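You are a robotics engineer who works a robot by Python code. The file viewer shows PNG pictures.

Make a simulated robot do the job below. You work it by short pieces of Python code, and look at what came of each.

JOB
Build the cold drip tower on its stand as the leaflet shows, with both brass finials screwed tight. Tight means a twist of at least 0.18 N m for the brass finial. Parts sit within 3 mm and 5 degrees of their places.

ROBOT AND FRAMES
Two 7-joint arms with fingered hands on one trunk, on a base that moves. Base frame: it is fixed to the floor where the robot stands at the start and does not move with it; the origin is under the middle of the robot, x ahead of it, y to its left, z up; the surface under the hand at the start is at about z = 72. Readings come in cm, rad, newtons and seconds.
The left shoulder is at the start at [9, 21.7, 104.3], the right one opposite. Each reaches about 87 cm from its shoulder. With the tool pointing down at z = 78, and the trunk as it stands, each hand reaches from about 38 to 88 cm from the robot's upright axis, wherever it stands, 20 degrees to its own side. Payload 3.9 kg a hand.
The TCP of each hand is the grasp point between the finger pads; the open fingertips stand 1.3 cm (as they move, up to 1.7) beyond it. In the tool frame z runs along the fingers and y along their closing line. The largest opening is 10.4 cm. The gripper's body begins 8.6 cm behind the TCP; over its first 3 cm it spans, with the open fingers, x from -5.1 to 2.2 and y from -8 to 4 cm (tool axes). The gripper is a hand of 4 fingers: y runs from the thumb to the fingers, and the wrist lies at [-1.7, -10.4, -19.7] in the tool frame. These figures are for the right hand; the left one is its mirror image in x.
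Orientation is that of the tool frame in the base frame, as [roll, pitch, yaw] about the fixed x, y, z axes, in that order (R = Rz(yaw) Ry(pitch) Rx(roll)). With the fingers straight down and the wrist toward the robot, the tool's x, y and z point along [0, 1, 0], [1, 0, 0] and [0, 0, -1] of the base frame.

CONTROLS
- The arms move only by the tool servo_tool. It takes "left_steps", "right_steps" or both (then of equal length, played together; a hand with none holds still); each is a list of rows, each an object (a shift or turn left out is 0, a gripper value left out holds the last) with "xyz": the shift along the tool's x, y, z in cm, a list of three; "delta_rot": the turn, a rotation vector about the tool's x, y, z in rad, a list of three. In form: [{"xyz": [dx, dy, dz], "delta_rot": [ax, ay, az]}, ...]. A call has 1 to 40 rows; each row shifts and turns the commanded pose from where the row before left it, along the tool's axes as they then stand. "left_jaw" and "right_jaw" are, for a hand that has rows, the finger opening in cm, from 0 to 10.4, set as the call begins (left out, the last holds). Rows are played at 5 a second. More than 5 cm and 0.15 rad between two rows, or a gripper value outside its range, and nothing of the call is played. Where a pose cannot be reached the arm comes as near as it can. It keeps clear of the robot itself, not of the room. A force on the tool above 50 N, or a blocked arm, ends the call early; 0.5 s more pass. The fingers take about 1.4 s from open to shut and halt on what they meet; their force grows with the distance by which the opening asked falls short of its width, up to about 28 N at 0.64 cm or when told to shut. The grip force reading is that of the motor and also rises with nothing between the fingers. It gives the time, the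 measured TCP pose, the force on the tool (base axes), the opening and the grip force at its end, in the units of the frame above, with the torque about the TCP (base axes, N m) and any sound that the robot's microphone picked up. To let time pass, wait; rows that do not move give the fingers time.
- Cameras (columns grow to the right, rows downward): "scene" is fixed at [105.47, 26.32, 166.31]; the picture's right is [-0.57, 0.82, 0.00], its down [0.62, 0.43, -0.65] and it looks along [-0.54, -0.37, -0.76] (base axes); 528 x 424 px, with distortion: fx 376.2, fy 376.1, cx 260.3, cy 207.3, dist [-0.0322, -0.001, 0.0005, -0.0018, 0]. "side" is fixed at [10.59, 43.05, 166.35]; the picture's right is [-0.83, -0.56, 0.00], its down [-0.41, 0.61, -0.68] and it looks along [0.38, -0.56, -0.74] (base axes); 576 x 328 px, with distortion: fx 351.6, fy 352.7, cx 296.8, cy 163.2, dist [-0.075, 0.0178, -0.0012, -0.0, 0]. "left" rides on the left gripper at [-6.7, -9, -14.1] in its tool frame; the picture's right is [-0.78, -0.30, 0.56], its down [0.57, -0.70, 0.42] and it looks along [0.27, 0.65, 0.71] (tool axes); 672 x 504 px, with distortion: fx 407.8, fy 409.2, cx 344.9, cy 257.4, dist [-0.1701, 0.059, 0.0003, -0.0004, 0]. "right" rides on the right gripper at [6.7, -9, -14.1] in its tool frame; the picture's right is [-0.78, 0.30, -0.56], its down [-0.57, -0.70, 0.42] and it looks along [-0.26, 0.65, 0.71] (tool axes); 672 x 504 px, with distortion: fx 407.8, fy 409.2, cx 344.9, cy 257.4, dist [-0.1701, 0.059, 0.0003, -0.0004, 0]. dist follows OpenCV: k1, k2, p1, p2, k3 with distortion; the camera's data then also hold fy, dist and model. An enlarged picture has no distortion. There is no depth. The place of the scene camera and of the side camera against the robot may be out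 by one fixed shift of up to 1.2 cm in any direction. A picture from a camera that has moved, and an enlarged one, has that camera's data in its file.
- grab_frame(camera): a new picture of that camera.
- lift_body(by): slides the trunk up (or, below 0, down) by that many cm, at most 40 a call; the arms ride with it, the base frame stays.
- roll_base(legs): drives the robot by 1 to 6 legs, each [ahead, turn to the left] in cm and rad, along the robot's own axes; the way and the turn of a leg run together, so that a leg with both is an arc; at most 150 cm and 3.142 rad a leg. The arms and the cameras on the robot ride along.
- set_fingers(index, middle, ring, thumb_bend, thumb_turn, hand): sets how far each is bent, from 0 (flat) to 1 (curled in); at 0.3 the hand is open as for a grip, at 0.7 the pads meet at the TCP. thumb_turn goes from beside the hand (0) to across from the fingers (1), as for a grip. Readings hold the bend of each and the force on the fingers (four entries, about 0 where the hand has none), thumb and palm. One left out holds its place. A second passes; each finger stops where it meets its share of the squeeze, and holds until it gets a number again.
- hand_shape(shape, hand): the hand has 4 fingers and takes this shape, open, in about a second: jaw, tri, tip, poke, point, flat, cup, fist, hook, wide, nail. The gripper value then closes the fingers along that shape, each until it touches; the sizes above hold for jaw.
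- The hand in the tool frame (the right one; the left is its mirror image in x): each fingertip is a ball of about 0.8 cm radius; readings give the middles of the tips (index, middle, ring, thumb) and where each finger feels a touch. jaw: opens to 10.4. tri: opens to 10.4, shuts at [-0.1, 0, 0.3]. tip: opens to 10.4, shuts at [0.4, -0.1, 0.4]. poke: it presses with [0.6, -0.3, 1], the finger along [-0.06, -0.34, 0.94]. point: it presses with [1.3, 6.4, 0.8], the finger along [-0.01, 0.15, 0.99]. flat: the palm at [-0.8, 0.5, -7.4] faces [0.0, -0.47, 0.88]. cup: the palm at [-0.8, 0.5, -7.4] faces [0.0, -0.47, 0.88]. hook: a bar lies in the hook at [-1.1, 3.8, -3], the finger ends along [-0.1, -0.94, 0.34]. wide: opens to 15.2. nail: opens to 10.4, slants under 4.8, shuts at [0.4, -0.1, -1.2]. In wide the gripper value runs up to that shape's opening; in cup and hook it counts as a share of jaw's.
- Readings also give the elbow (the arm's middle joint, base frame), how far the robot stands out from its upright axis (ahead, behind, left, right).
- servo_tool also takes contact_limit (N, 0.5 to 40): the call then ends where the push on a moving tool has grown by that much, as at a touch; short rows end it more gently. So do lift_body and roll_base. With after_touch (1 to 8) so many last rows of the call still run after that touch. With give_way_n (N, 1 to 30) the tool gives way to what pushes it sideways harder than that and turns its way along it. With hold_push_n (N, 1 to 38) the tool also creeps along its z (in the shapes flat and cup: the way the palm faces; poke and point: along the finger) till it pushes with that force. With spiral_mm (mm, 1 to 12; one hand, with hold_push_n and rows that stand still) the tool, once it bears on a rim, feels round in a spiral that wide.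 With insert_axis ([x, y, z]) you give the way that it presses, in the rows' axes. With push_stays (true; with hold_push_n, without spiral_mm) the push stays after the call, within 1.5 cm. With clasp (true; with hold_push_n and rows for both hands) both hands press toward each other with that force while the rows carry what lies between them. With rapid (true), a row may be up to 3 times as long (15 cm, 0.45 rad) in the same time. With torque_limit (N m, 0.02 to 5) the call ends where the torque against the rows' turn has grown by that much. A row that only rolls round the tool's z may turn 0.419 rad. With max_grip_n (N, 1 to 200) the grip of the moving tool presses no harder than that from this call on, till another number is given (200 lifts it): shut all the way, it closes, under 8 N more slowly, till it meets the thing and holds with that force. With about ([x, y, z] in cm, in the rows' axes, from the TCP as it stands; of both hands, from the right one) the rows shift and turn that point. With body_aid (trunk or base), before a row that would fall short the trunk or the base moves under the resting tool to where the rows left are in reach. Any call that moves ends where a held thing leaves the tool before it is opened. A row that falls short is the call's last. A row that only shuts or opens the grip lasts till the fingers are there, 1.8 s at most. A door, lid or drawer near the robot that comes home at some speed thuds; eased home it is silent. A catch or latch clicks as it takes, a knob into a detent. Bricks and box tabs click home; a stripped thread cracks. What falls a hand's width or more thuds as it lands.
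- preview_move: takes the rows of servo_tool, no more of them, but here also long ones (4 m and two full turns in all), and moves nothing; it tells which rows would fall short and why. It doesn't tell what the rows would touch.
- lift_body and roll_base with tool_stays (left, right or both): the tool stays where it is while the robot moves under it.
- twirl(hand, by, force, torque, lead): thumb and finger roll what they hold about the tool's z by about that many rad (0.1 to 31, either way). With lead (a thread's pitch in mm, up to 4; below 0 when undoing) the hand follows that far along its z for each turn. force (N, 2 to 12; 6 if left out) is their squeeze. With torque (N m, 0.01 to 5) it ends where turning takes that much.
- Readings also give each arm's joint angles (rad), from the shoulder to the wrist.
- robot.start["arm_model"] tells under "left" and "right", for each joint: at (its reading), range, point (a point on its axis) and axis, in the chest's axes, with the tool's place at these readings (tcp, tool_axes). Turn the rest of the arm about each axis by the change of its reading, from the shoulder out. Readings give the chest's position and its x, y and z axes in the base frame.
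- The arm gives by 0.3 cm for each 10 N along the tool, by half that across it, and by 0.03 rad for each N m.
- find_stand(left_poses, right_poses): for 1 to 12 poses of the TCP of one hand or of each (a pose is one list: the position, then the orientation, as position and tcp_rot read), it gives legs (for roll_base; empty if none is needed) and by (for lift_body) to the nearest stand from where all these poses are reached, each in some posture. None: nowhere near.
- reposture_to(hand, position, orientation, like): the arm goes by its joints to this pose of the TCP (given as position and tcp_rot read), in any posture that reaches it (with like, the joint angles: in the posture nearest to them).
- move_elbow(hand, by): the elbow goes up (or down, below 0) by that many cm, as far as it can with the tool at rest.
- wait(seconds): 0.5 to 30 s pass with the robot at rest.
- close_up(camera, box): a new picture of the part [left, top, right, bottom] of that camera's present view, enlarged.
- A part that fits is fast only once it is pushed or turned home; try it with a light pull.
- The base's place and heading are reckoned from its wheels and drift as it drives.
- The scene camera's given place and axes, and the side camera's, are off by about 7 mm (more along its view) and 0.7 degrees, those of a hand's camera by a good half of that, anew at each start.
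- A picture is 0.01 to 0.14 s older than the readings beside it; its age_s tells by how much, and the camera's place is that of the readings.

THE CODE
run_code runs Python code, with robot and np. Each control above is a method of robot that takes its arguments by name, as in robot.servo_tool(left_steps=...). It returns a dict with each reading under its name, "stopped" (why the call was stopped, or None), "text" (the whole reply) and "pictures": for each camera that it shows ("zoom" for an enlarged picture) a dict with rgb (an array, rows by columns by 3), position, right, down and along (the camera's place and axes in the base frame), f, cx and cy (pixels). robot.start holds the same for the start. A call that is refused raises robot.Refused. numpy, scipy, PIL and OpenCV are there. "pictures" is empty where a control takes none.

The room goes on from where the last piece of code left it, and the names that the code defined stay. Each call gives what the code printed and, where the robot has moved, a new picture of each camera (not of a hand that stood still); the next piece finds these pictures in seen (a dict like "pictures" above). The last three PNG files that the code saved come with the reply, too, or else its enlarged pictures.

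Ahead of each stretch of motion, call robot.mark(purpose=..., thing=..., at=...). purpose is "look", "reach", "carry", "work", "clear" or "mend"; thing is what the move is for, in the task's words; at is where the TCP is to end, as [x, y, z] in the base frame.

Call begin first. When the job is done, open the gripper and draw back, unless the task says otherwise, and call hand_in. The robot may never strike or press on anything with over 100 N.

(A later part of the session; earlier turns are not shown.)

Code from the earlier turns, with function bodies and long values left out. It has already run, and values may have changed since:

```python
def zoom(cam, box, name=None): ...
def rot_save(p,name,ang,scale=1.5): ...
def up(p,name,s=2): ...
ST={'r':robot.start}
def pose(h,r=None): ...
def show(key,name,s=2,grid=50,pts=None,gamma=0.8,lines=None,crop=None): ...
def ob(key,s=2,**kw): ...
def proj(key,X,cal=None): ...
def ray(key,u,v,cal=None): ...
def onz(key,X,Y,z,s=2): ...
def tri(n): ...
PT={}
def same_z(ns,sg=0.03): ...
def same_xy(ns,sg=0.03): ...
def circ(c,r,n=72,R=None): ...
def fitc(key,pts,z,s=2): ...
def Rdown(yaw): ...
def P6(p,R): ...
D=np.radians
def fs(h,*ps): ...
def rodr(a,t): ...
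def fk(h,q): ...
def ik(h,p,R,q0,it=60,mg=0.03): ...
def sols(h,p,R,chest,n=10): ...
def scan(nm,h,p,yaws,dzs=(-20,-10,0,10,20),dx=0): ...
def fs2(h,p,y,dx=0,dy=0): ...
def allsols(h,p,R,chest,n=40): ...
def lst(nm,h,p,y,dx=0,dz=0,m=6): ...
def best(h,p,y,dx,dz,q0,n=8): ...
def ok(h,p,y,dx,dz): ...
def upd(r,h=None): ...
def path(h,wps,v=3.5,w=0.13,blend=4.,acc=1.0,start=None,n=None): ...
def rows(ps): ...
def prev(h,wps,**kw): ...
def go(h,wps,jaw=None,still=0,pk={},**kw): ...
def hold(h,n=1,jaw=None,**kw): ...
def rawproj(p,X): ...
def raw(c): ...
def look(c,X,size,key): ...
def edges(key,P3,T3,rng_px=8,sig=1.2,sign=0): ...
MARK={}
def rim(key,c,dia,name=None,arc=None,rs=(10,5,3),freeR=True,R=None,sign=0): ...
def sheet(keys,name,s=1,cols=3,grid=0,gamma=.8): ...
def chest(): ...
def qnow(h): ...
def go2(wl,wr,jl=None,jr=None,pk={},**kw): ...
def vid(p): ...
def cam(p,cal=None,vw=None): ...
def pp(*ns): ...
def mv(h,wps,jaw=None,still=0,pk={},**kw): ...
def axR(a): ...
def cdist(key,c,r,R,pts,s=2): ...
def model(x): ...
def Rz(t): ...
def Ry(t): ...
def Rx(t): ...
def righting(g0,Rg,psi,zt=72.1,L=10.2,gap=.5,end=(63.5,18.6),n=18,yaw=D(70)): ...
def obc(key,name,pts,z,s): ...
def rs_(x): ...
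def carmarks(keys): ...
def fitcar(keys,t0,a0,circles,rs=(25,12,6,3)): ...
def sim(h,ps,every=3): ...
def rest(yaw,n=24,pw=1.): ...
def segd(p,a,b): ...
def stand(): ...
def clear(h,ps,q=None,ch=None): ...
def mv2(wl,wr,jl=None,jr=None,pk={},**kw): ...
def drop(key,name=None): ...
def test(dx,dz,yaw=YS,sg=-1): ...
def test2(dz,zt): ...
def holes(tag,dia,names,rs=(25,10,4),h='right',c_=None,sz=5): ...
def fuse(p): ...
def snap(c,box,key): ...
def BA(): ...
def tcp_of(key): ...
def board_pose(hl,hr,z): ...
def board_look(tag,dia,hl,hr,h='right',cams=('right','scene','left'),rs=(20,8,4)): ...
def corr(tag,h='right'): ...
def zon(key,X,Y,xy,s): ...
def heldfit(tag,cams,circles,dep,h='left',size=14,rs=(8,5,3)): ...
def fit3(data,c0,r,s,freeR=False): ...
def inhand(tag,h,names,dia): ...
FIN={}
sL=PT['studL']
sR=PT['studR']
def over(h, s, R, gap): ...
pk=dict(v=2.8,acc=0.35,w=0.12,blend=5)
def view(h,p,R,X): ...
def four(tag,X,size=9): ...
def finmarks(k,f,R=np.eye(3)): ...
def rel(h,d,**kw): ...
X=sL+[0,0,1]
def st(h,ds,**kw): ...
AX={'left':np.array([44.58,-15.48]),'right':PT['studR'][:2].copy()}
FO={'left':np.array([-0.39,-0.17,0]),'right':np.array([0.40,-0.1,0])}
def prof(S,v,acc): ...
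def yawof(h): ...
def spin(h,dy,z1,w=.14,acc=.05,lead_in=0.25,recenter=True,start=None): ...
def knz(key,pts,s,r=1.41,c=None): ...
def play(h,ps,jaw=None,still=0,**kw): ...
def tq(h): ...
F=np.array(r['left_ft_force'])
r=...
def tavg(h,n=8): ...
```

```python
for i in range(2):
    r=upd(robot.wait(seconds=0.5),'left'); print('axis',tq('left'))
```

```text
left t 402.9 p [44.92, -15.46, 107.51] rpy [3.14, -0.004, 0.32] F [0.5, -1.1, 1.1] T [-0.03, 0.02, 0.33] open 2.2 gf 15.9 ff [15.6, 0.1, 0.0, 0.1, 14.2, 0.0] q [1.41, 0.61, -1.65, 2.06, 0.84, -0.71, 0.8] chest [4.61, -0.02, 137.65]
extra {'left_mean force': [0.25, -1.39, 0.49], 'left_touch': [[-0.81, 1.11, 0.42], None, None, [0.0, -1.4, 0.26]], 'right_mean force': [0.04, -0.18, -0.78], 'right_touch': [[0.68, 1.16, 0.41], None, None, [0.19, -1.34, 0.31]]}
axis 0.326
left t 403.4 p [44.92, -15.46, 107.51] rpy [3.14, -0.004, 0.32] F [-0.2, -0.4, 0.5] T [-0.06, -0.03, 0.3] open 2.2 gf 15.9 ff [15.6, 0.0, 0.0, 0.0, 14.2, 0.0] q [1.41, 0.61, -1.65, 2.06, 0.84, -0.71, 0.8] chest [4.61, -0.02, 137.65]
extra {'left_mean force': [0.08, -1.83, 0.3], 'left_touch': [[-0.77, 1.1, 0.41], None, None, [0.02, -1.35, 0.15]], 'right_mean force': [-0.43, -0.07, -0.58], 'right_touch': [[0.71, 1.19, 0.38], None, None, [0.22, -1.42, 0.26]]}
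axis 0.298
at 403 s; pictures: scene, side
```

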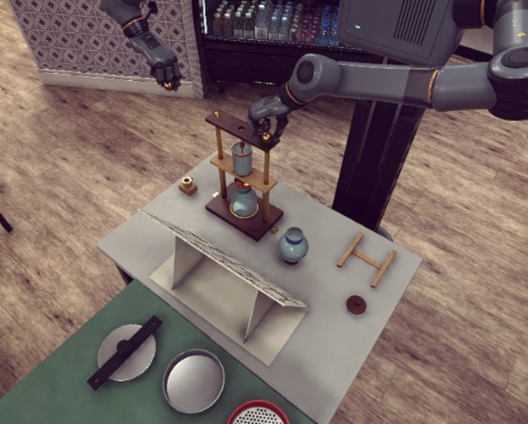

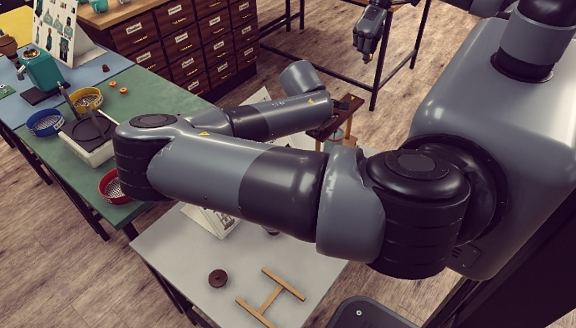

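```python
np.set_printoptions(linewidth=200,suppress=True)
for dz in (0,9):
    ch=chest()+[0,0,dz]
    R85=Rdown(D(85)); p85=np.r_[AX['right']-(R85@FO['right'])[:2],107.7]
    a=clear('right',path('right',[(p85+[0,0,4],R85),(p85,R85)],**pk),ch=ch); q85=a[-1,3:10]
    for dy in (D(140),D(-220)):
        ps=spin('right',dy,107.7,w=.145,start=(p85,R85)); b=clear('right',ps,q=q85,ch=ch)
        yy=np.degrees(np.unwrap([np.arctan2(R[1,1],R[0,1]) for p,R in ps[1:]]))
        print(dz,'\n',np.round(np.c_[yy,b[:,3:]][::2],2))
```

```text
min link-axis to post 21.2 max err 0.02 min|q6| 1.26 max q step 0.07 end q [-0.23  1.34  0.1   2.13  1.89 -1.26 -1.12] elbow [ 11. -51. 131.]
min link-axis to post 20.1 max err 0.01 min|q6| 1.28 max q step 0.11 end q [ 0.79  1.37 -1.04  2.25  1.51 -2.01 -2.84] elbow [ 26. -48. 135.]
0 
 [[ 86.93  -0.21   1.34   0.08   2.12   1.9   -1.28  -1.15  11.07 -50.6  131.03  21.17   0.01]
 [ 99.06  -0.07   1.33  -0.02   2.06   1.94  -1.42  -1.31  13.29 -50.45 130.56  21.17   0.  ]
 [115.04   0.08   1.3   -0.14   2.01   1.95  -1.59  -1.5   16.04 -49.97 129.78  21.17   0.  ]
 [131.02   0.21   1.26  -0.25   1.97   1.92  -1.75  -1.67  18.48 -49.29 129.04  21.17   0.  ]
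 [147.01   0.31   1.22  -0.34   1.96   1.88  -1.9   -1.85  20.52 -48.56 128.48  21.17   0.  ]
 [162.99   0.39   1.2   -0.43   1.98   1.83  -2.01  -2.03  22.13 -47.99 128.39  20.98   0.  ]
 [178.98   0.54   1.27  -0.64   2.02   1.81  -2.01  -2.25  23.83 -48.18 131.11  21.17   0.  ]
 [194.96   0.66   1.31  -0.82   2.09   1.74  -2.01  -2.45  25.03 -48.14 133.21  21.17   0.  ]
 [210.94   0.75   1.34  -0.96   2.17   1.64  -2.01  -2.66  25.63 -48.1  134.67  21.17   0.  ]
 [223.07   0.78   1.36  -1.03   2.24   1.53  -2.01  -2.82  25.63 -48.18 135.33  20.2    0.  ]]
min link-axis to post 19.5 max err 5.66 min|q6| 0.79 max q step 0.4 end q [-1.    2.57  0.63  2.04  2.05 -1.37  3.  ] elbow [ 28. -40. 153.]
0 
 [[  83.     -0.25    1.34    0.11    2.14    1.88   -1.24   -1.09   10.36  -50.62  131.18   21.17    0.01]
 [  70.41   -0.39    1.34    0.21    2.21    1.8    -1.1    -0.89    8.11  -50.58  131.76   21.17    0.  ]
 [  53.82   -0.56    1.33    0.29    2.31    1.61   -0.93   -0.57    5.42  -50.32  132.48   21.17    0.  ]
 [  37.22   -0.68    1.31    0.31    2.41    1.31   -0.82   -0.15    3.26  -49.88  132.77   21.11    0.  ]
 [  20.63   -0.71    1.23    0.24    2.48    0.93   -0.84    0.29    1.64  -49.08  131.27   20.99    0.  ]
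 [   4.04   -0.8     1.39    0.19    2.51    0.57   -0.81    0.88    2.9   -50.14  135.29   20.87    0.02]
 [ -12.56   -1.06    1.72    0.34    2.51    0.32   -0.84    1.58    8.17  -50.68  143.18   20.98    0.01]
 [ -29.15   -1.15    1.92    0.43    2.51    0.36   -1.02    1.99   13.14  -49.93  145.98   20.6     0.54]
 [ -45.74   -1.15    2.09    0.5     2.51    0.55   -1.2     2.3    17.78  -48.42  147.77   20.53    0.73]
 [ -62.33   -1.15    2.21    0.58    2.51    0.8    -1.34    2.57   21.03  -46.76  148.92   21.13    0.06]
 [ -78.93   -1.15    2.34    0.68    2.46    1.08   -1.41    2.79   24.02  -44.73  149.87   20.3     0.  ]
 [ -95.52   -1.15    2.43    0.75    2.37    1.36   -1.44    2.98   26.22  -42.85  150.48   19.5     0.  ]
 [-112.11   -0.99    2.57    0.64    2.23    1.73   -1.35    3.     27.83  -39.56  153.23   20.07    2.28]
 [-128.13   -1.      2.57    0.65    2.09    1.95   -1.37    3.     27.89  -39.58  153.13   21.51    4.63]
 [-135.     -1.      2.57    0.63    2.04    2.05   -1.37    3.     27.84  -39.59  153.19   21.79    5.66]]
min link-axis to post 21.2 max err 0.02 min|q6| 1.19 max q step 0.07 end q [-0.16  1.2  -0.14  2.01  1.72 -1.19 -1.22] elbow [ 11. -49. 136.]
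min link-axis to post 19.8 max err 0.01 min|q6| 1.22 max q step 0.1 end q [ 0.53  1.16 -0.98  2.09  1.2  -2.   -2.91] elbow [ 24. -47. 136.]
9 
 [[ 86.93  -0.15   1.2   -0.15   2.     1.73  -1.22  -1.25  11.54 -49.17 135.55  21.17   0.01]
 [ 99.06  -0.04   1.19  -0.22   1.95   1.76  -1.35  -1.41  13.67 -48.92 135.13  21.17   0.  ]
 [115.04   0.09   1.16  -0.31   1.89   1.76  -1.52  -1.61  16.32 -48.39 134.64  21.17   0.  ]
 [131.02   0.2    1.13  -0.41   1.85   1.74  -1.66  -1.79  18.68 -47.72 134.27  21.17   0.  ]
 [147.01   0.29   1.11  -0.5    1.84   1.69  -1.79  -1.97  20.63 -47.04 134.04  21.17   0.  ]
 [162.99   0.35   1.09  -0.58   1.85   1.62  -1.89  -2.16  22.13 -46.45 133.96  21.17   0.  ]
 [178.98   0.4    1.08  -0.67   1.89   1.53  -1.97  -2.35  23.17 -46.06 134.05  21.17   0.  ]
 [194.96   0.45   1.09  -0.77   1.94   1.43  -2.01  -2.54  23.93 -46.03 134.64  21.17   0.01]
 [210.94   0.5    1.13  -0.9    2.02   1.32  -2.01  -2.73  24.49 -46.31 135.76  20.86   0.  ]
 [223.07   0.52   1.15  -0.97   2.08   1.22  -2.    -2.89  24.51 -46.58 136.37  19.9    0.  ]]
min link-axis to post 13.2 max err 0.56 min|q6| 0.75 max q step 0.22 end q [ 0.15 -0.4   0.27  1.72 -1.04 -2.01  1.9 ] elbow [ 18. -12. 120.]
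9 
 [[  83.     -0.18    1.2    -0.13    2.02    1.71   -1.17   -1.19   10.86  -49.22  135.7    21.17    0.01]
 [  70.41   -0.29    1.21   -0.07    2.09    1.63   -1.02   -0.99    8.73  -49.33  136.3    21.17    0.  ]
 [  53.82   -0.42    1.21   -0.03    2.18    1.43   -0.84   -0.65    6.16  -49.23  136.98   21.17    0.  ]
 [  37.22   -0.52    1.16   -0.03    2.26    1.1    -0.75   -0.23    3.67  -48.41  136.3    21.13    0.  ]
 [  20.63   -0.57    1.     -0.06    2.31    0.71   -0.81    0.15    1.06  -45.88  132.95   21.02    0.  ]
 [   4.04   -0.57    0.81   -0.1     2.34    0.38   -0.95    0.44   -0.64  -42.17  128.97   20.95    0.  ]
 [ -12.56   -0.54    0.63   -0.16    2.34    0.09   -1.11    0.68   -1.03  -38.24  125.61   20.9     0.  ]
 [ -29.15   -0.49    0.49   -0.22    2.31   -0.15   -1.28    0.9    -0.27  -34.59  122.93   20.88    0.  ]
 [ -45.74   -0.43    0.36   -0.27    2.26   -0.34   -1.45    1.1     1.43  -31.25  120.8    19.3     0.  ]
 [ -62.33   -0.35    0.24   -0.28    2.19   -0.49   -1.63    1.28    3.8   -28.13  119.2    17.27    0.  ]
 [ -78.93   -0.26    0.13   -0.26    2.09   -0.6    -1.79    1.45    6.61  -25.19  118.14   15.67    0.  ]
 [ -95.52   -0.16    0.03   -0.21    1.99   -0.67   -1.94    1.62    9.65  -22.51  117.66   14.7     0.  ]
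 [-112.11   -0.06   -0.15   -0.07    1.87   -0.82   -2.      1.73   12.93  -17.72  118.     13.81    0.  ]
 [-128.13    0.09   -0.36    0.17    1.76   -1.01   -2.01    1.83   16.72  -12.54  119.74   13.37    0.  ]
 [-135.      0.15   -0.4     0.27    1.72   -1.04   -2.01    1.9    18.13  -11.53  120.42   13.17    0.56]]
at 403 s; pictures: none, as the robot has not moved
```

```python
ch0=chest(); print(ch0)
vt=PT['vaTop']; gt=PT['glTop']; C=np.r_[PT['tbHole'][:2],106.]
for dz in (-6,-3,0):
  for y in (70,85):
    R=Rdown(D(y)); ch=ch0+[0,0,dz]; print('valve dz',dz,'yaw',y,end=' ')
    ps=path('right',[((47,-46,112),R),(vt+[0,0,-.9],R),((vt[0],vt[1],112),R),(C+[0,0,6],R),(C+[0,0,1.4],R)],**pk); a=clear('right',ps,ch=ch); print('   q4 range',a[:,6].min().round(2),a[:,6].max().round(2))
for dz in (0,):
  for y in (-100,-70,-40,-10):
    R=Rdown(D(y)); ch=ch0+[0,0,dz]; print('globe dz',dz,'yaw',y,end=' ')
    ps=path('left',[((45,-15.4,115),None),((50.6,-1.7,112),R),(gt+[0,0,-1],R),((gt[0],gt[1],123),R),(C+[0,0,16],R),(C+[0,0,11.3],R),(C+[0,0,17],R),((53,5,122),R),(PT['lidTop']+[0,0,10],R),(PT['lidTop'],R),(PT['lidTop']+[0,0,10],R),((53,5,123),R),(C+[0,0,19],R),(C+[0,0,15],R)],**pk); a=clear('left',ps,ch=ch); print('   q4 range',a[:,6].min().round(2),a[:,6].max().round(2),'q6',a[:,8].min().round(2),a[:,8].max().round(2))
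```

```text
[  4.61  -0.02 137.65]
valve dz -6 yaw 70 min link-axis to post 18.2 max err 0.01 min|q6| 0.91 max q step 0.09 end q [-0.27  1.6   0.16  2.41  1.86 -0.91 -0.59] elbow [ 12. -51. 133.]
   q4 range 1.25 2.42
valve dz -6 yaw 85 min link-axis to post 18.1 max err 0.02 min|q6| 1.14 max q step 0.1 end q [-0.04  1.48 -0.    2.32  1.94 -1.14 -0.84] elbow [ 14. -51. 129.]
   q4 range 1.13 2.33
valve dz -3 yaw 70 min link-axis to post 18.2 max err 0.01 min|q6| 0.89 max q step 0.11 end q [-0.21  1.54  0.01  2.4   1.76 -0.89 -0.59] elbow [ 12. -51. 133.]
   q4 range 1.12 2.41
valve dz -3 yaw 85 min link-axis to post 17.6 max err 0.02 min|q6| 1.14 max q step 0.12 end q [-0.04  1.41 -0.08  2.31  1.84 -1.14 -0.86] elbow [ 14. -51. 130.]
   q4 range 0.98 2.32
valve dz 0 yaw 70 min link-axis to post 17.9 max err 0.01 min|q6| 0.89 max q step 0.13 end q [-0.18  1.46 -0.11  2.37  1.65 -0.89 -0.6 ] elbow [ 12. -51. 134.]
   q4 range 0.95 2.4
valve dz 0 yaw 85 min link-axis to post 16.6 max err 0.02 min|q6| 1.13 max q step 0.17 end q [-0.04  1.34 -0.15  2.29  1.75 -1.13 -0.88] elbow [ 14. -50. 131.]
   q4 range 0.75 2.31
globe dz 0 yaw -100 min link-axis to post 20.9 max err 0.02 min|q6| 0.52 max q step 0.3 end q [ 1.84  0.43 -1.48  1.76  1.92 -0.7  -0.14] elbow [ 42.  20. 148.]
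   q4 range 1.01 2.16 q6 -0.99 -0.52
globe dz 0 yaw -70 min link-axis to post 20.9 max err 0.02 min|q6| 0.27 max q step 0.13 end q [ 1.95  0.47 -1.63  1.95  1.32 -0.65  0.89] elbow [ 41.  20. 151.]
   q4 range 1.33 2.28 q6 -0.75 -0.27
globe dz 0 yaw -40 min link-axis to post 20.9 max err 0.02 min|q6| 0.11 max q step 0.11 end q [ 1.82  0.37 -1.51  1.97  1.05 -1.12  1.48] elbow [ 42.  19. 147.]
   q4 range 1.38 2.42 q6 -1.18 -0.11
globe dz 0 yaw -10 min link-axis to post 17.6 max err 0.02 min|q6| 0.5 max q step 0.13 end q [ 1.76  0.19 -1.42  1.86  1.05 -1.56  1.9 ] elbow [ 41.  14. 144.]
   q4 range 1.43 2.45 q6 -1.61 -0.5
at 403 s; pictures: none, as the robot has not moved
```

```python
robot.mark(purpose='clear',thing='left brass finial',at=[44.9,-15.5,116.0])
r=hold('left',3,jaw=4.2)
if r['left_opening']>3.4:
    r=upd(robot.lift_body(by=8.5,tool_stays='right'))
for y in (-72,-85): print(view('left',np.array([50,-2,113.]),Rdown(D(y)),[sR,sR+[0,0,3.5],sL]))
RR=Rdown(D(165)); pr=over('right',PT['studR'],RR,2.2); print(pr)
wl=[((50,-2,113),Rdown(D(-80)))]; wr=[((pr[0]+.3,pr[1]-2.5,112.3),Rdown(D(150))),(pr,RR)]
pk=dict(v=2.2,acc=0.3,w=0.12,blend=4)
n=max(len(path('left',wl,**pk)),len(path('right',wr,**pk)))-1; print(n)
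a=clear('left',path('left',wl,n=n,**pk)); b=clear('right',path('right',wr,n=n,**pk)); print(np.round(b[::3],2))
print(robot.preview_move(left_steps=rows(path('left',wl,n=n,**pk)),right_steps=rows(path('right',wr,n=n,**pk)))['text'])
look('right',X,4.2,'R69'); look('left',X,5,'L69'); look('scene',X,4.2,'sc69')
sheet(['sc69','L69','R69'],'a.png',s=.8,cols=3,gamma=.7)
```

```text
left t 405.0 p [44.92, -15.44, 107.5] rpy [3.139, -0.002, 0.316] F [0.2, 0.2, -0.1] T [-0.01, 0.0, 0.01] open 4.21 gf 0.1 ff [0.0, 0.0, 0.0, 0.1, 0.0, 0.1] q [1.41, 0.61, -1.65, 2.06, 0.84, -0.71, 0.8] chest [4.6, 0.02, 137.65]
extra {'left_mean force': [-0.04, -0.5, 0.2], 'right_mean force': [0.07, 0.12, -0.68], 'right_touch': [[0.69, 1.28, 0.41], None, None, [0.19, -1.42, 0.29]], "left joints allow a turn about the tool's z of": [0.349, -2.269]}
left t 406.9 p [44.8, -15.41, 115.96] rpy [3.139, -0.002, 0.316] F [-0.5, -0.5, -0.8] T [-0.02, 0.01, -0.01] open 4.22 gf 0.0 ff [0.0, 0.0, 0.1, 0.0, 0.1, 0.1] q [1.42, 0.61, -1.65, 2.06, 0.85, -0.71, 0.8] chest [4.48, -0.0, 145.83]
right t 406.9 p [46.78, -45.9, 112.0] rpy [3.138, -0.001, 3.051] F [-0.2, 0.2, -1.0] T [-0.02, 0.05, 0.02] open 2.1 gf 10.3 ff [8.5, 0.1, 0.1, 0.1, 8.4, 0.0] q [-0.06, 1.26, 0.02, 1.63, 1.91, -1.48, -1.48] chest [4.48, -0.0, 145.83]
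extra {'right_touch': [[0.78, 1.21, 0.42], None, None, [0.19, -1.38, 0.27]]}
([[422.0, 22.0], [405.0, -10.0], [453.0, 150.0]], array([ 40.8,   4.5, 127.2]))
([[358.0, 56.0], [338.0, 29.0], [409.0, 161.0]], array([ 42.5,   6.4, 127.2]))
[ 43.803 -32.    110.702]
19
min link-axis to post 27.8 max err 0.02 min|q6| 0.38 max q step 0.05 end q [ 1.52  0.95 -1.86  2.11  1.26 -0.38  0.19] elbow [ 38.  37. 150.]
min link-axis to post 23.8 max err 0.02 min|q6| 1.48 max q step 0.05 end q [ 0.35  1.1  -0.49  1.91  1.66 -1.99 -2.13] elbow [ 22. -47. 134.]
[[ 46.75 -45.79 112.    -0.06   1.26   0.01   1.63   1.91  -1.48  -1.49  13.37 -49.91 136.98  32.64   0.  ]
 [ 46.45 -44.51 112.04  -0.02   1.26  -0.03   1.65   1.9   -1.54  -1.56  14.15 -49.8  136.81  31.93   0.01]
 [ 45.82 -41.79 112.11   0.07   1.24  -0.11   1.69   1.88  -1.66  -1.69  15.8  -49.47 136.4   30.24   0.  ]
 [ 45.   -38.31 112.2    0.18   1.21  -0.23   1.77   1.84  -1.79  -1.84  17.9  -48.85 135.74  27.83   0.  ]
 [ 44.22 -34.93 112.19   0.27   1.16  -0.35   1.86   1.77  -1.91  -1.98  19.94 -48.   134.93  25.89   0.  ]
 [ 43.9  -32.77 111.19   0.33   1.12  -0.45   1.9    1.7   -1.97  -2.08  21.4  -47.07 133.95  24.38   0.02]
 [ 43.8  -32.   110.7    0.35   1.1   -0.49   1.91   1.66  -1.99  -2.13  21.92 -46.68 133.56  23.84   0.  ]]
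every row is in reach
left fingertips at the last pose, as now bent (base frame): [[49.7, -4.9, 112.6], [51.1, -1.4, 117.6], [53.0, -0.8, 118.4], [49.6, 0.9, 112.8]]
right fingertips at the last pose, as now bent (base frame): [[42.0, -32.3, 110.4], [44.4, -31.0, 116.5], [45.1, -29.2, 117.3], [45.8, -32.5, 110.6]]
at 407 s; pictures: scene, left, side, a.png
```

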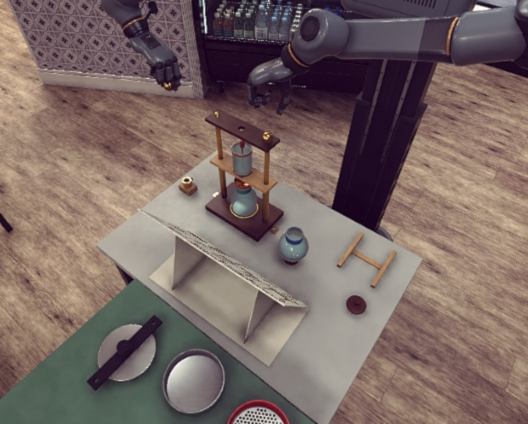

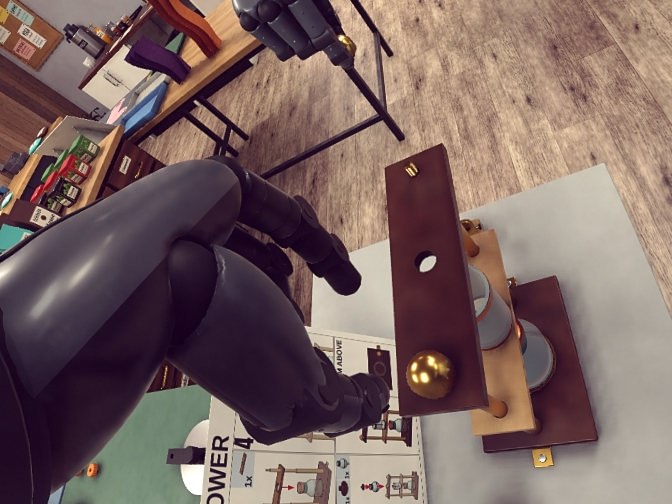

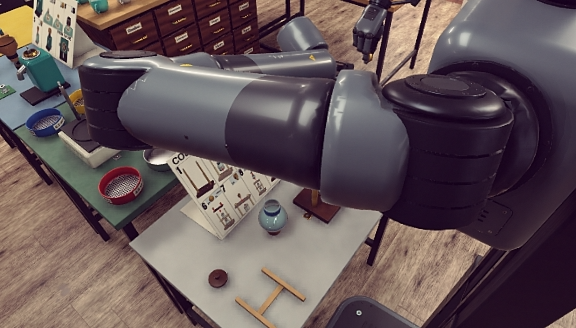

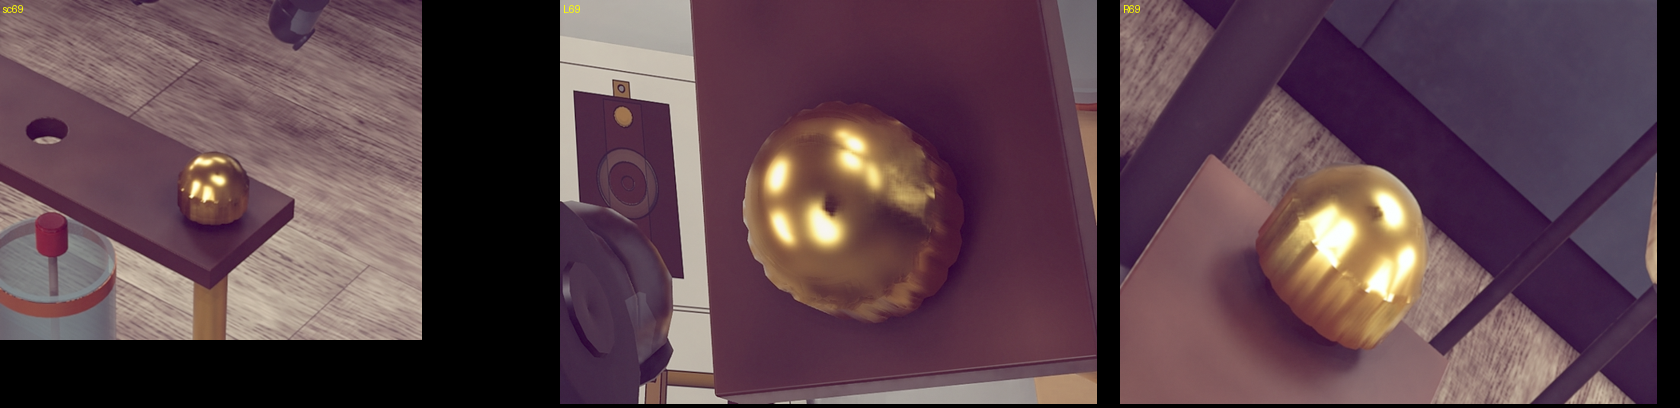

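```python
RR=Rdown(D(158)); pr=over('right',PT['studR'],RR,1.6); print(pr)
wl=[((50,-2,115),Rdown(D(-78)))]; wr=[((pr[0]+.3,pr[1]-2.5,112.0),Rdown(D(146))),(pr,RR)]
robot.mark(purpose='carry',thing='right brass finial',at=[round(float(x),1) for x in pr])
r=mv2(wl,wr,pk=pk)
X=PT['studR']+[0,0,1.6]
look('right',X,5.5,'R70'); look('left',X,5,'L70'); look('scene',X,4.2,'sc70'); look('side',X,4.2,'sd70')
p,R=tcp_of('R70'); f=p+R@FIN['right']; print('fin',f,'rel',f-PT['studR'])
for k in('sc70','L70','R70','sd70'): MARK[k]=[proj(k,np.array([PT['studR']+[0,0,z] for z in np.arange(-1,5.1,.5)]))]
sheet(['sc70','L70','R70','sd70'],'a.png',s=1.25,cols=2,gamma=.7)
```

```text
[ 43.853 -32.009 110.102]
left t 410.8 p [50.11, -2.08, 115.18] rpy [3.141, -0.002, 0.214] F [-0.1, 0.1, -0.2] T [0.01, 0.01, -0.02] open 4.22 gf 0.0 ff [0.0, 0.0, 0.1, 0.0, 0.0, 0.0] q [1.52, 0.98, -1.81, 2.14, 1.24, -0.42, 0.25] chest [4.51, 0.03, 146.02]
right t 410.8 p [43.93, -31.94, 110.18] rpy [-3.141, 0.001, -1.954] F [-0.6, 0.6, -0.6] T [-0.01, -0.02, 0.04] open 2.1 gf 9.8 ff [8.5, 0.0, 0.0, 0.0, 8.5, 0.0] q [0.45, 1.23, -0.66, 1.89, 1.79, -1.8, -2.08] chest [4.51, 0.03, 146.02]
extra {'right_touch': [[0.71, 1.23, 0.45], None, None, [0.17, -1.37, 0.38]], "left joints allow a turn about the tool's z of": [0.0, -2.618], "right joints allow a turn about the tool's z of": [1.745, -1.396]}
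fin [ 43.861 -32.357 109.975] rel [0.106 0.052 2.762]
at 411 s; pictures: scene, right, left, side, a.png
```

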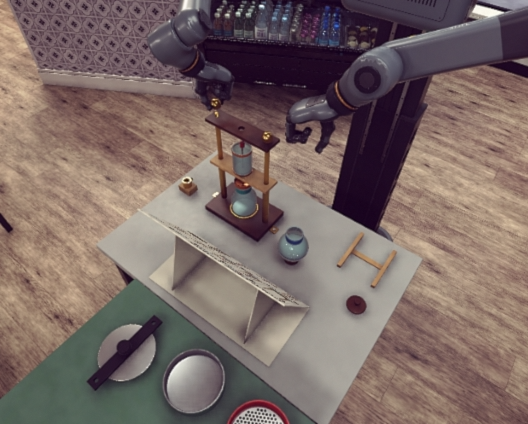

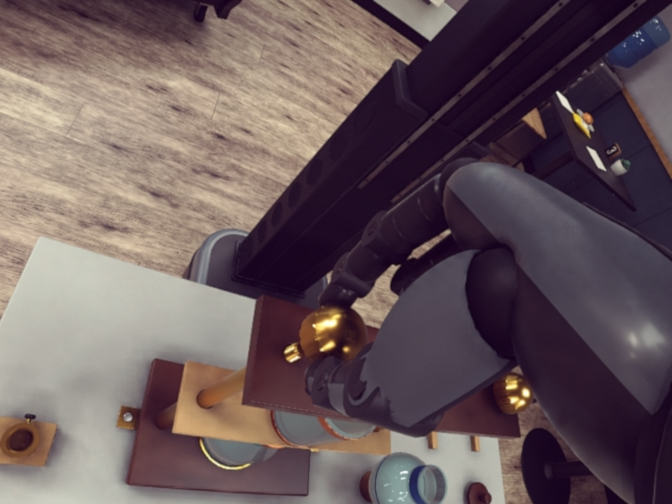

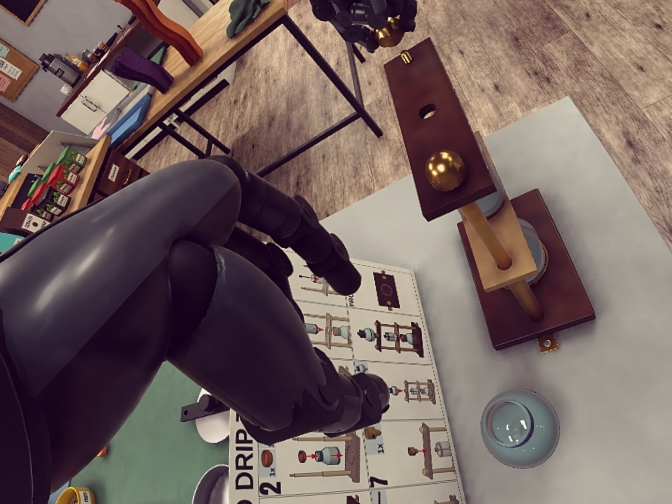

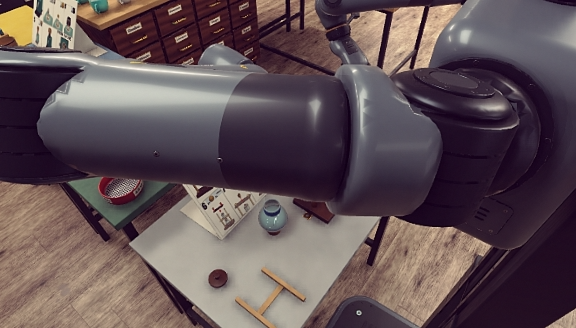

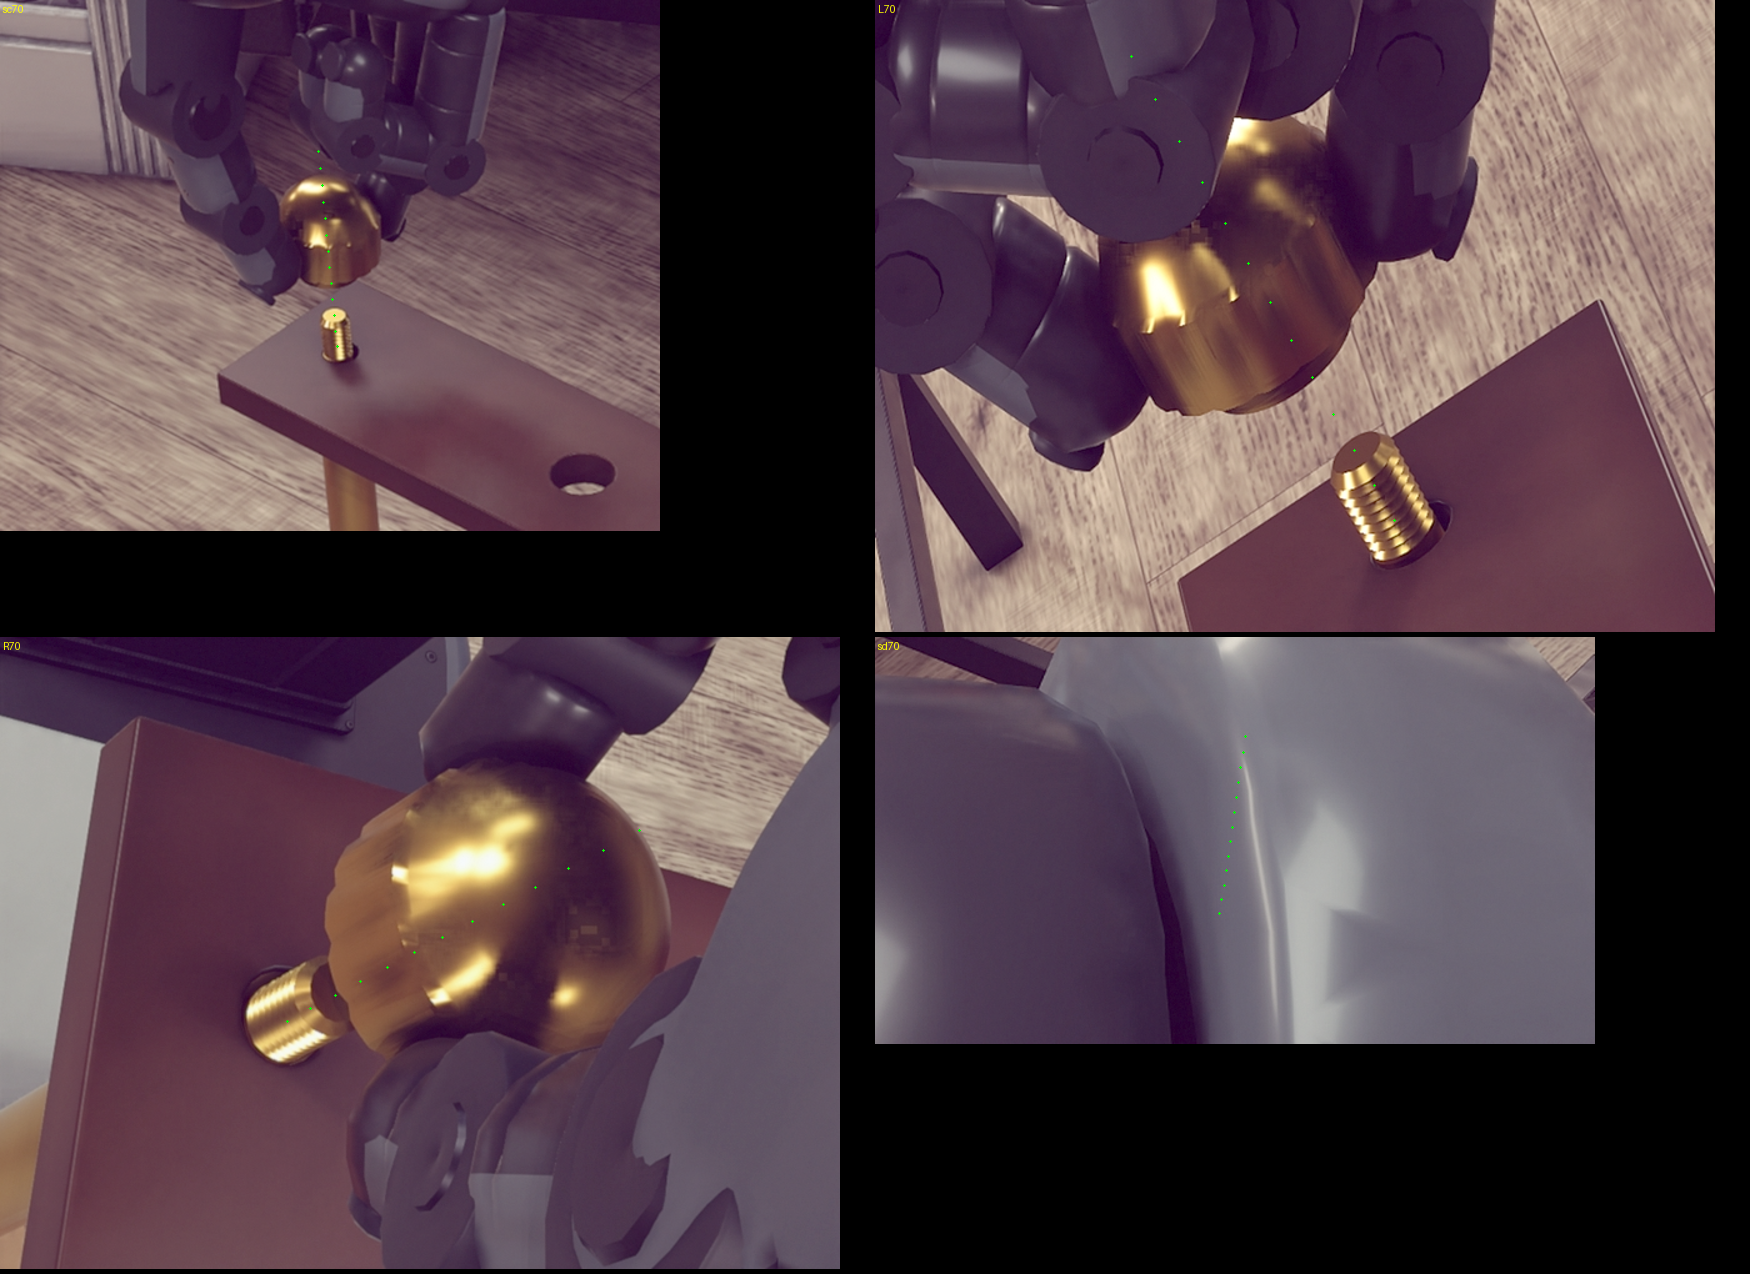

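```python
ob('L70',s=1.25,studR=(1361-875,452)); ob('sc70',s=1.25,studR=(334,315.5)); ob('R70',s=1.25,studR=(341,989-637.5))
look('left',PT['tbHole'],5,'L70h'); rim('L70h',(44.25,-23.85,106.0),1.73,name='tbHole',rs=(20,8,3)); look('scene',PT['tbHole'],5,'sc70h'); rim('sc70h',(44.25,-23.85,106.0),1.73,name='tbHole',rs=(10,5,3))
for k in('L60h','R60h','sc60h'): drop(k)
BA(); pp('studR','studL','tbHole')
from scipy.spatial import ConvexHull
PROF=[(0,.85),(.55,.85),(.55,1.40),(1.55,1.42),(2.05,1.2),(2.5,.7),(2.65,.1)]
def hull(k,b,R=np.eye(3),prof=None):
    P=np.vstack([circ(b+R@[0,0,z],r,48,R) for z,r in (prof or PROF)]); uv=proj(k,P); H=ConvexHull(uv); return uv[H.vertices],H.equations
def hmark(k,b,R=np.eye(3),prof=None):
    V,_=hull(k,b,R,prof); V=np.vstack([V,V[:1]]); s=np.r_[0,np.cumsum(np.linalg.norm(np.diff(V,axis=0),axis=1))]; t=np.arange(0,s[-1],6)
    MARK[k]=[np.c_[np.interp(t,s,V[:,0]),np.interp(t,s,V[:,1])]]
for k in('R69','L69','sc69'): hmark(k,np.r_[PT['studL'][:2],106.])
p,R=tcp_of('R70'); f=p+R@FIN['right']; print('fin',f,'rel',f-PT['studR'])
for k in('R70','L70','sc70'): hmark(k,f-[0,0,1.13])
sheet(['R69','L69','sc69'],'b.png',s=1.25,cols=2,gamma=.7); sheet(['sc70','L70','R70'],'a.png',s=1.25,cols=2,gamma=.7)
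```

```text
L70h tbHole [ 44.119 -23.81  106.   ] dia 1.709 inl 0.90
sc70h tbHole [ 44.12  -23.877 106.   ] dia 1.711 inl 0.97
rms 0.67 [('s_board', 'glTop', [0.1, -3.1]), ('l0_car', 'lidTop', [3.6, -0.1]), ('l0_car', 'lfBL', [-3.1, 1.1]), ('d_lf', 'lfTR', [-3.5, 0.5])]
left [ 0.122  0.181 -0.259] [-0.048 -0.019  0.129]
right [ 0.071 -0.089 -0.111] [-0.346  0.189  0.32 ]
studR [ 43.74  -32.405 107.225]
studL [ 44.534 -15.427 107.252]
tbHole [ 44.156 -23.824 106.06 ]
fin [ 43.9   -32.38  109.948] rel [0.161 0.024 2.723]
at 411 s; pictures: b.png, a.png
```

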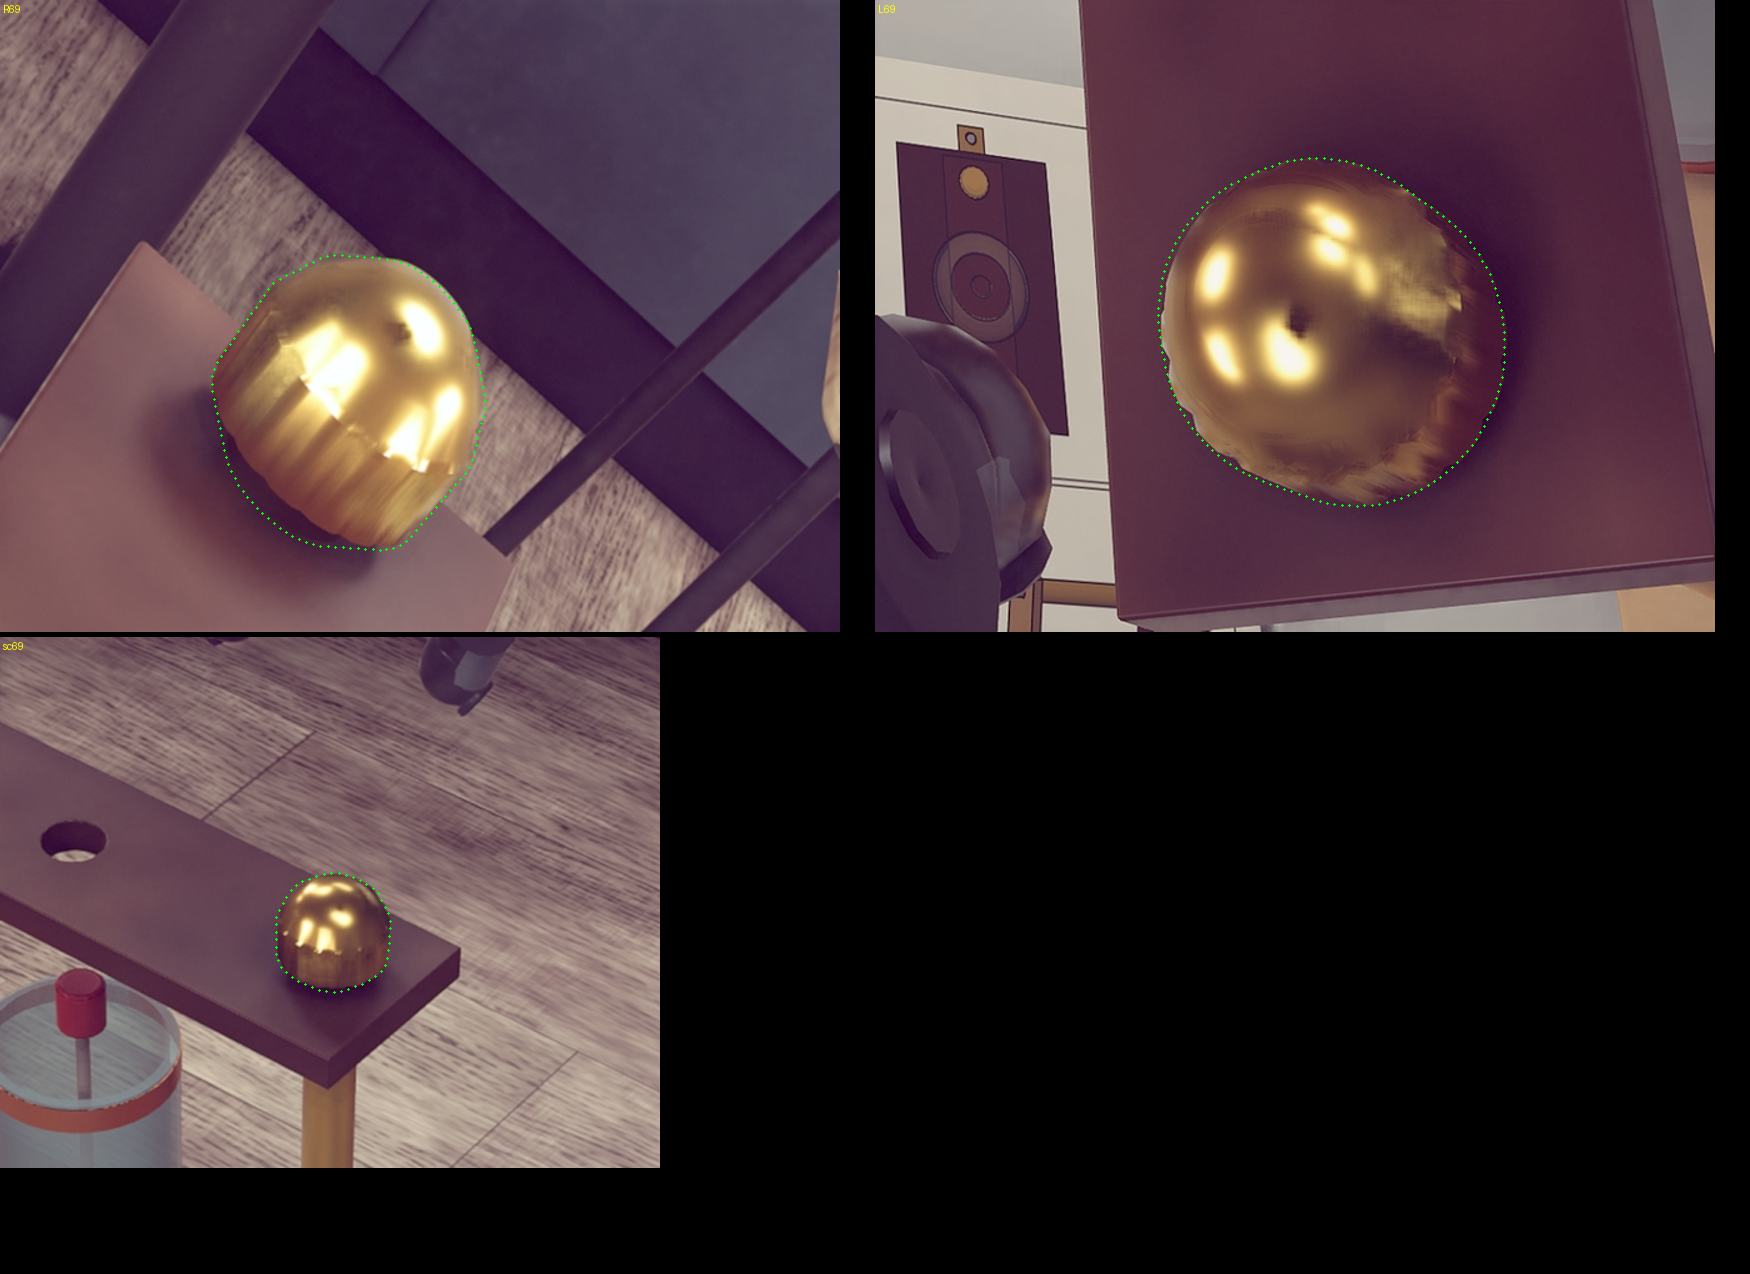

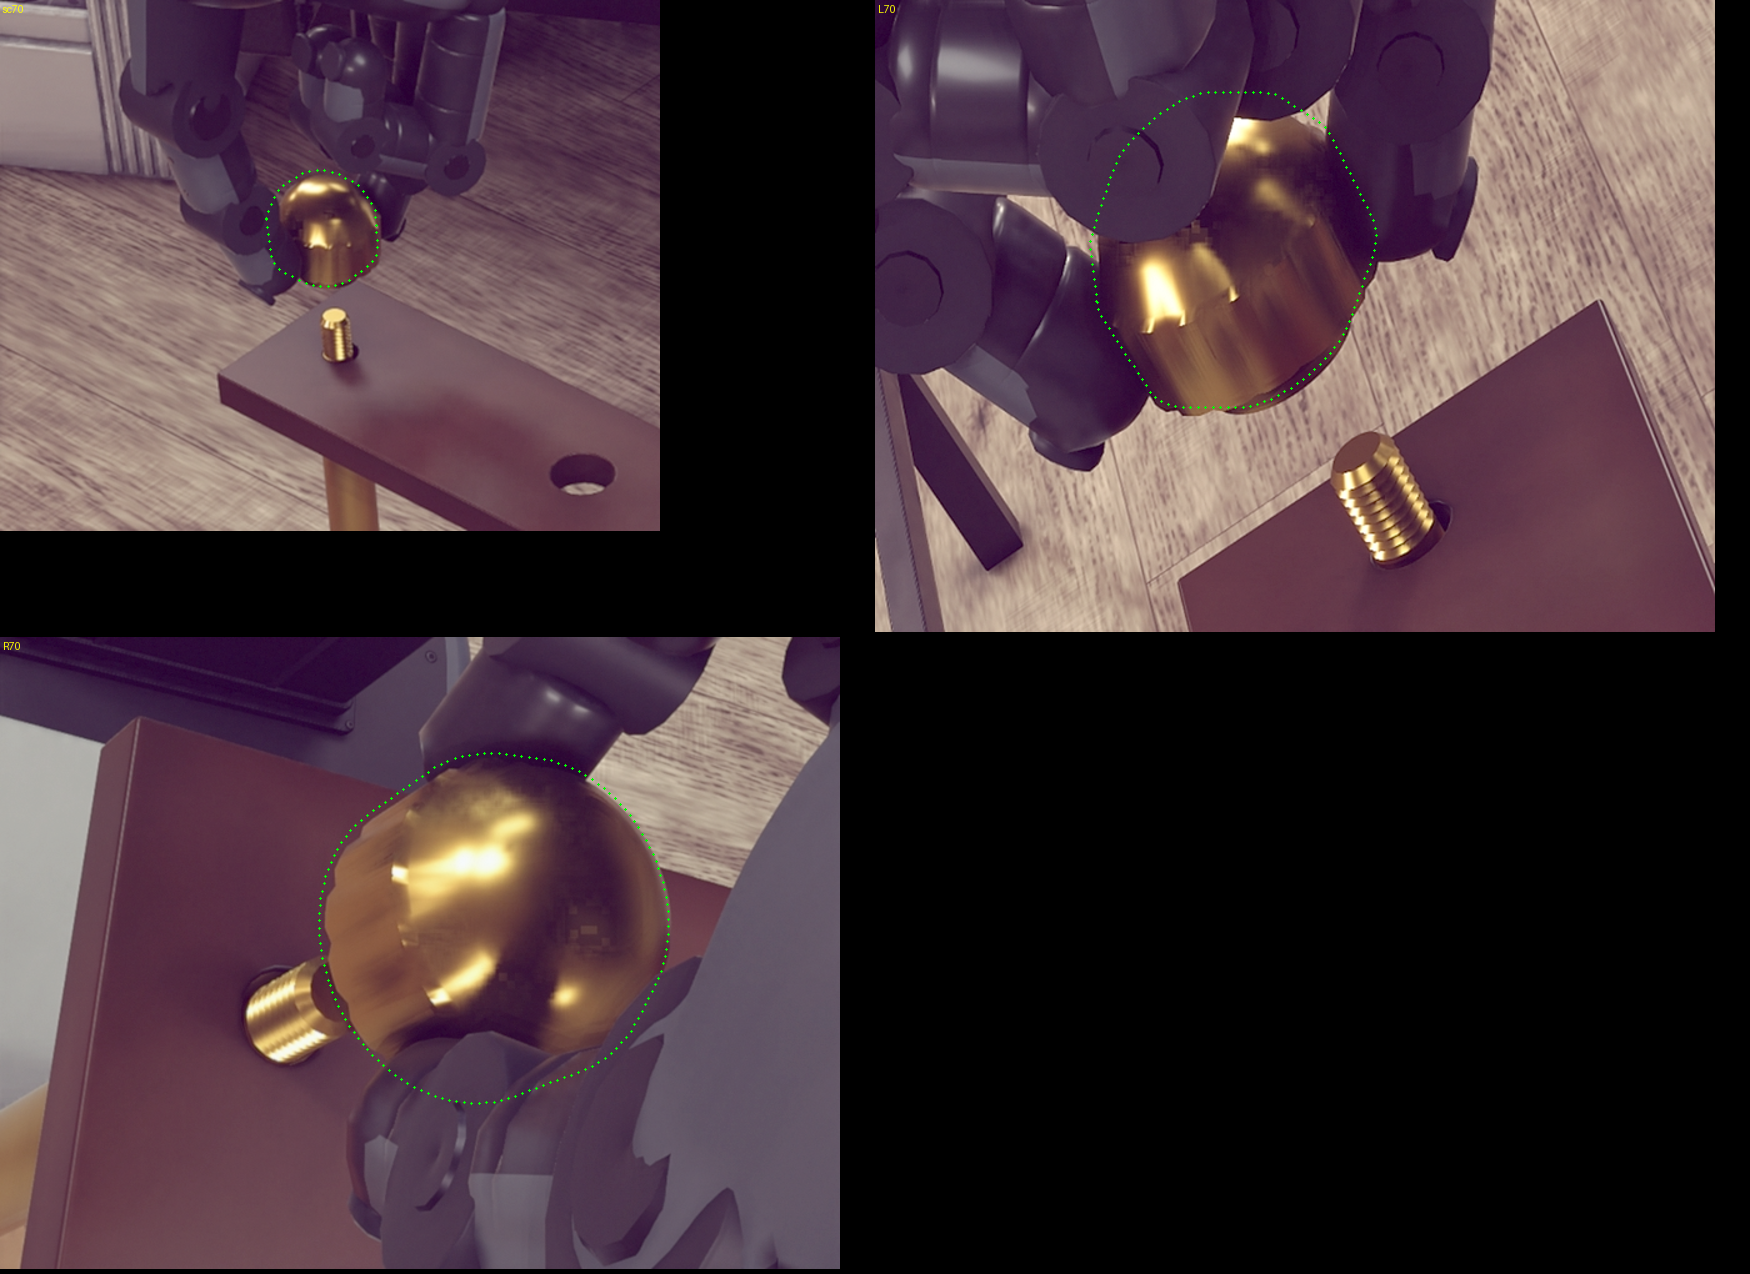

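```python
r=rel('right',(-0.15,-0.09,-1.35),pk=dict(v=0.5,acc=0.2),contact_limit=2.5)
X=PT['studR']+[0,0,1.0]
look('right',X,5.5,'R71'); look('left',X,5,'L71'); look('scene',X,4.2,'sc71')
for k in('R71','L71','sc71'): hmark(k,PT['studR']+[0,0,.22]); MARK[k].append(proj(k,circ(PT['studR']-[0,0,1.2],.4,16)))
sheet(['sc71','L71','R71'],'a.png',s=1.25,cols=2,gamma=.7)
```

```text
right t 412.1 p [43.85, -32.06, 108.85] rpy [-3.141, 0.001, -1.954] F [0.1, 0.4, -0.6] T [-0.01, 0.0, 0.0] open 2.1 gf 10.0 ff [8.6, 0.0, 0.0, 0.1, 8.4, 0.0] q [0.44, 1.21, -0.67, 1.87, 1.76, -1.78, -2.1] chest [4.5, 0.01, 146.02]
extra {'right_touch': [[0.71, 1.21, 0.39], None, None, [0.27, -1.37, 0.36]], "right joints allow a turn about the tool's z of": [1.745, -1.396]}
at 412 s; pictures: scene, right, side, a.png
```

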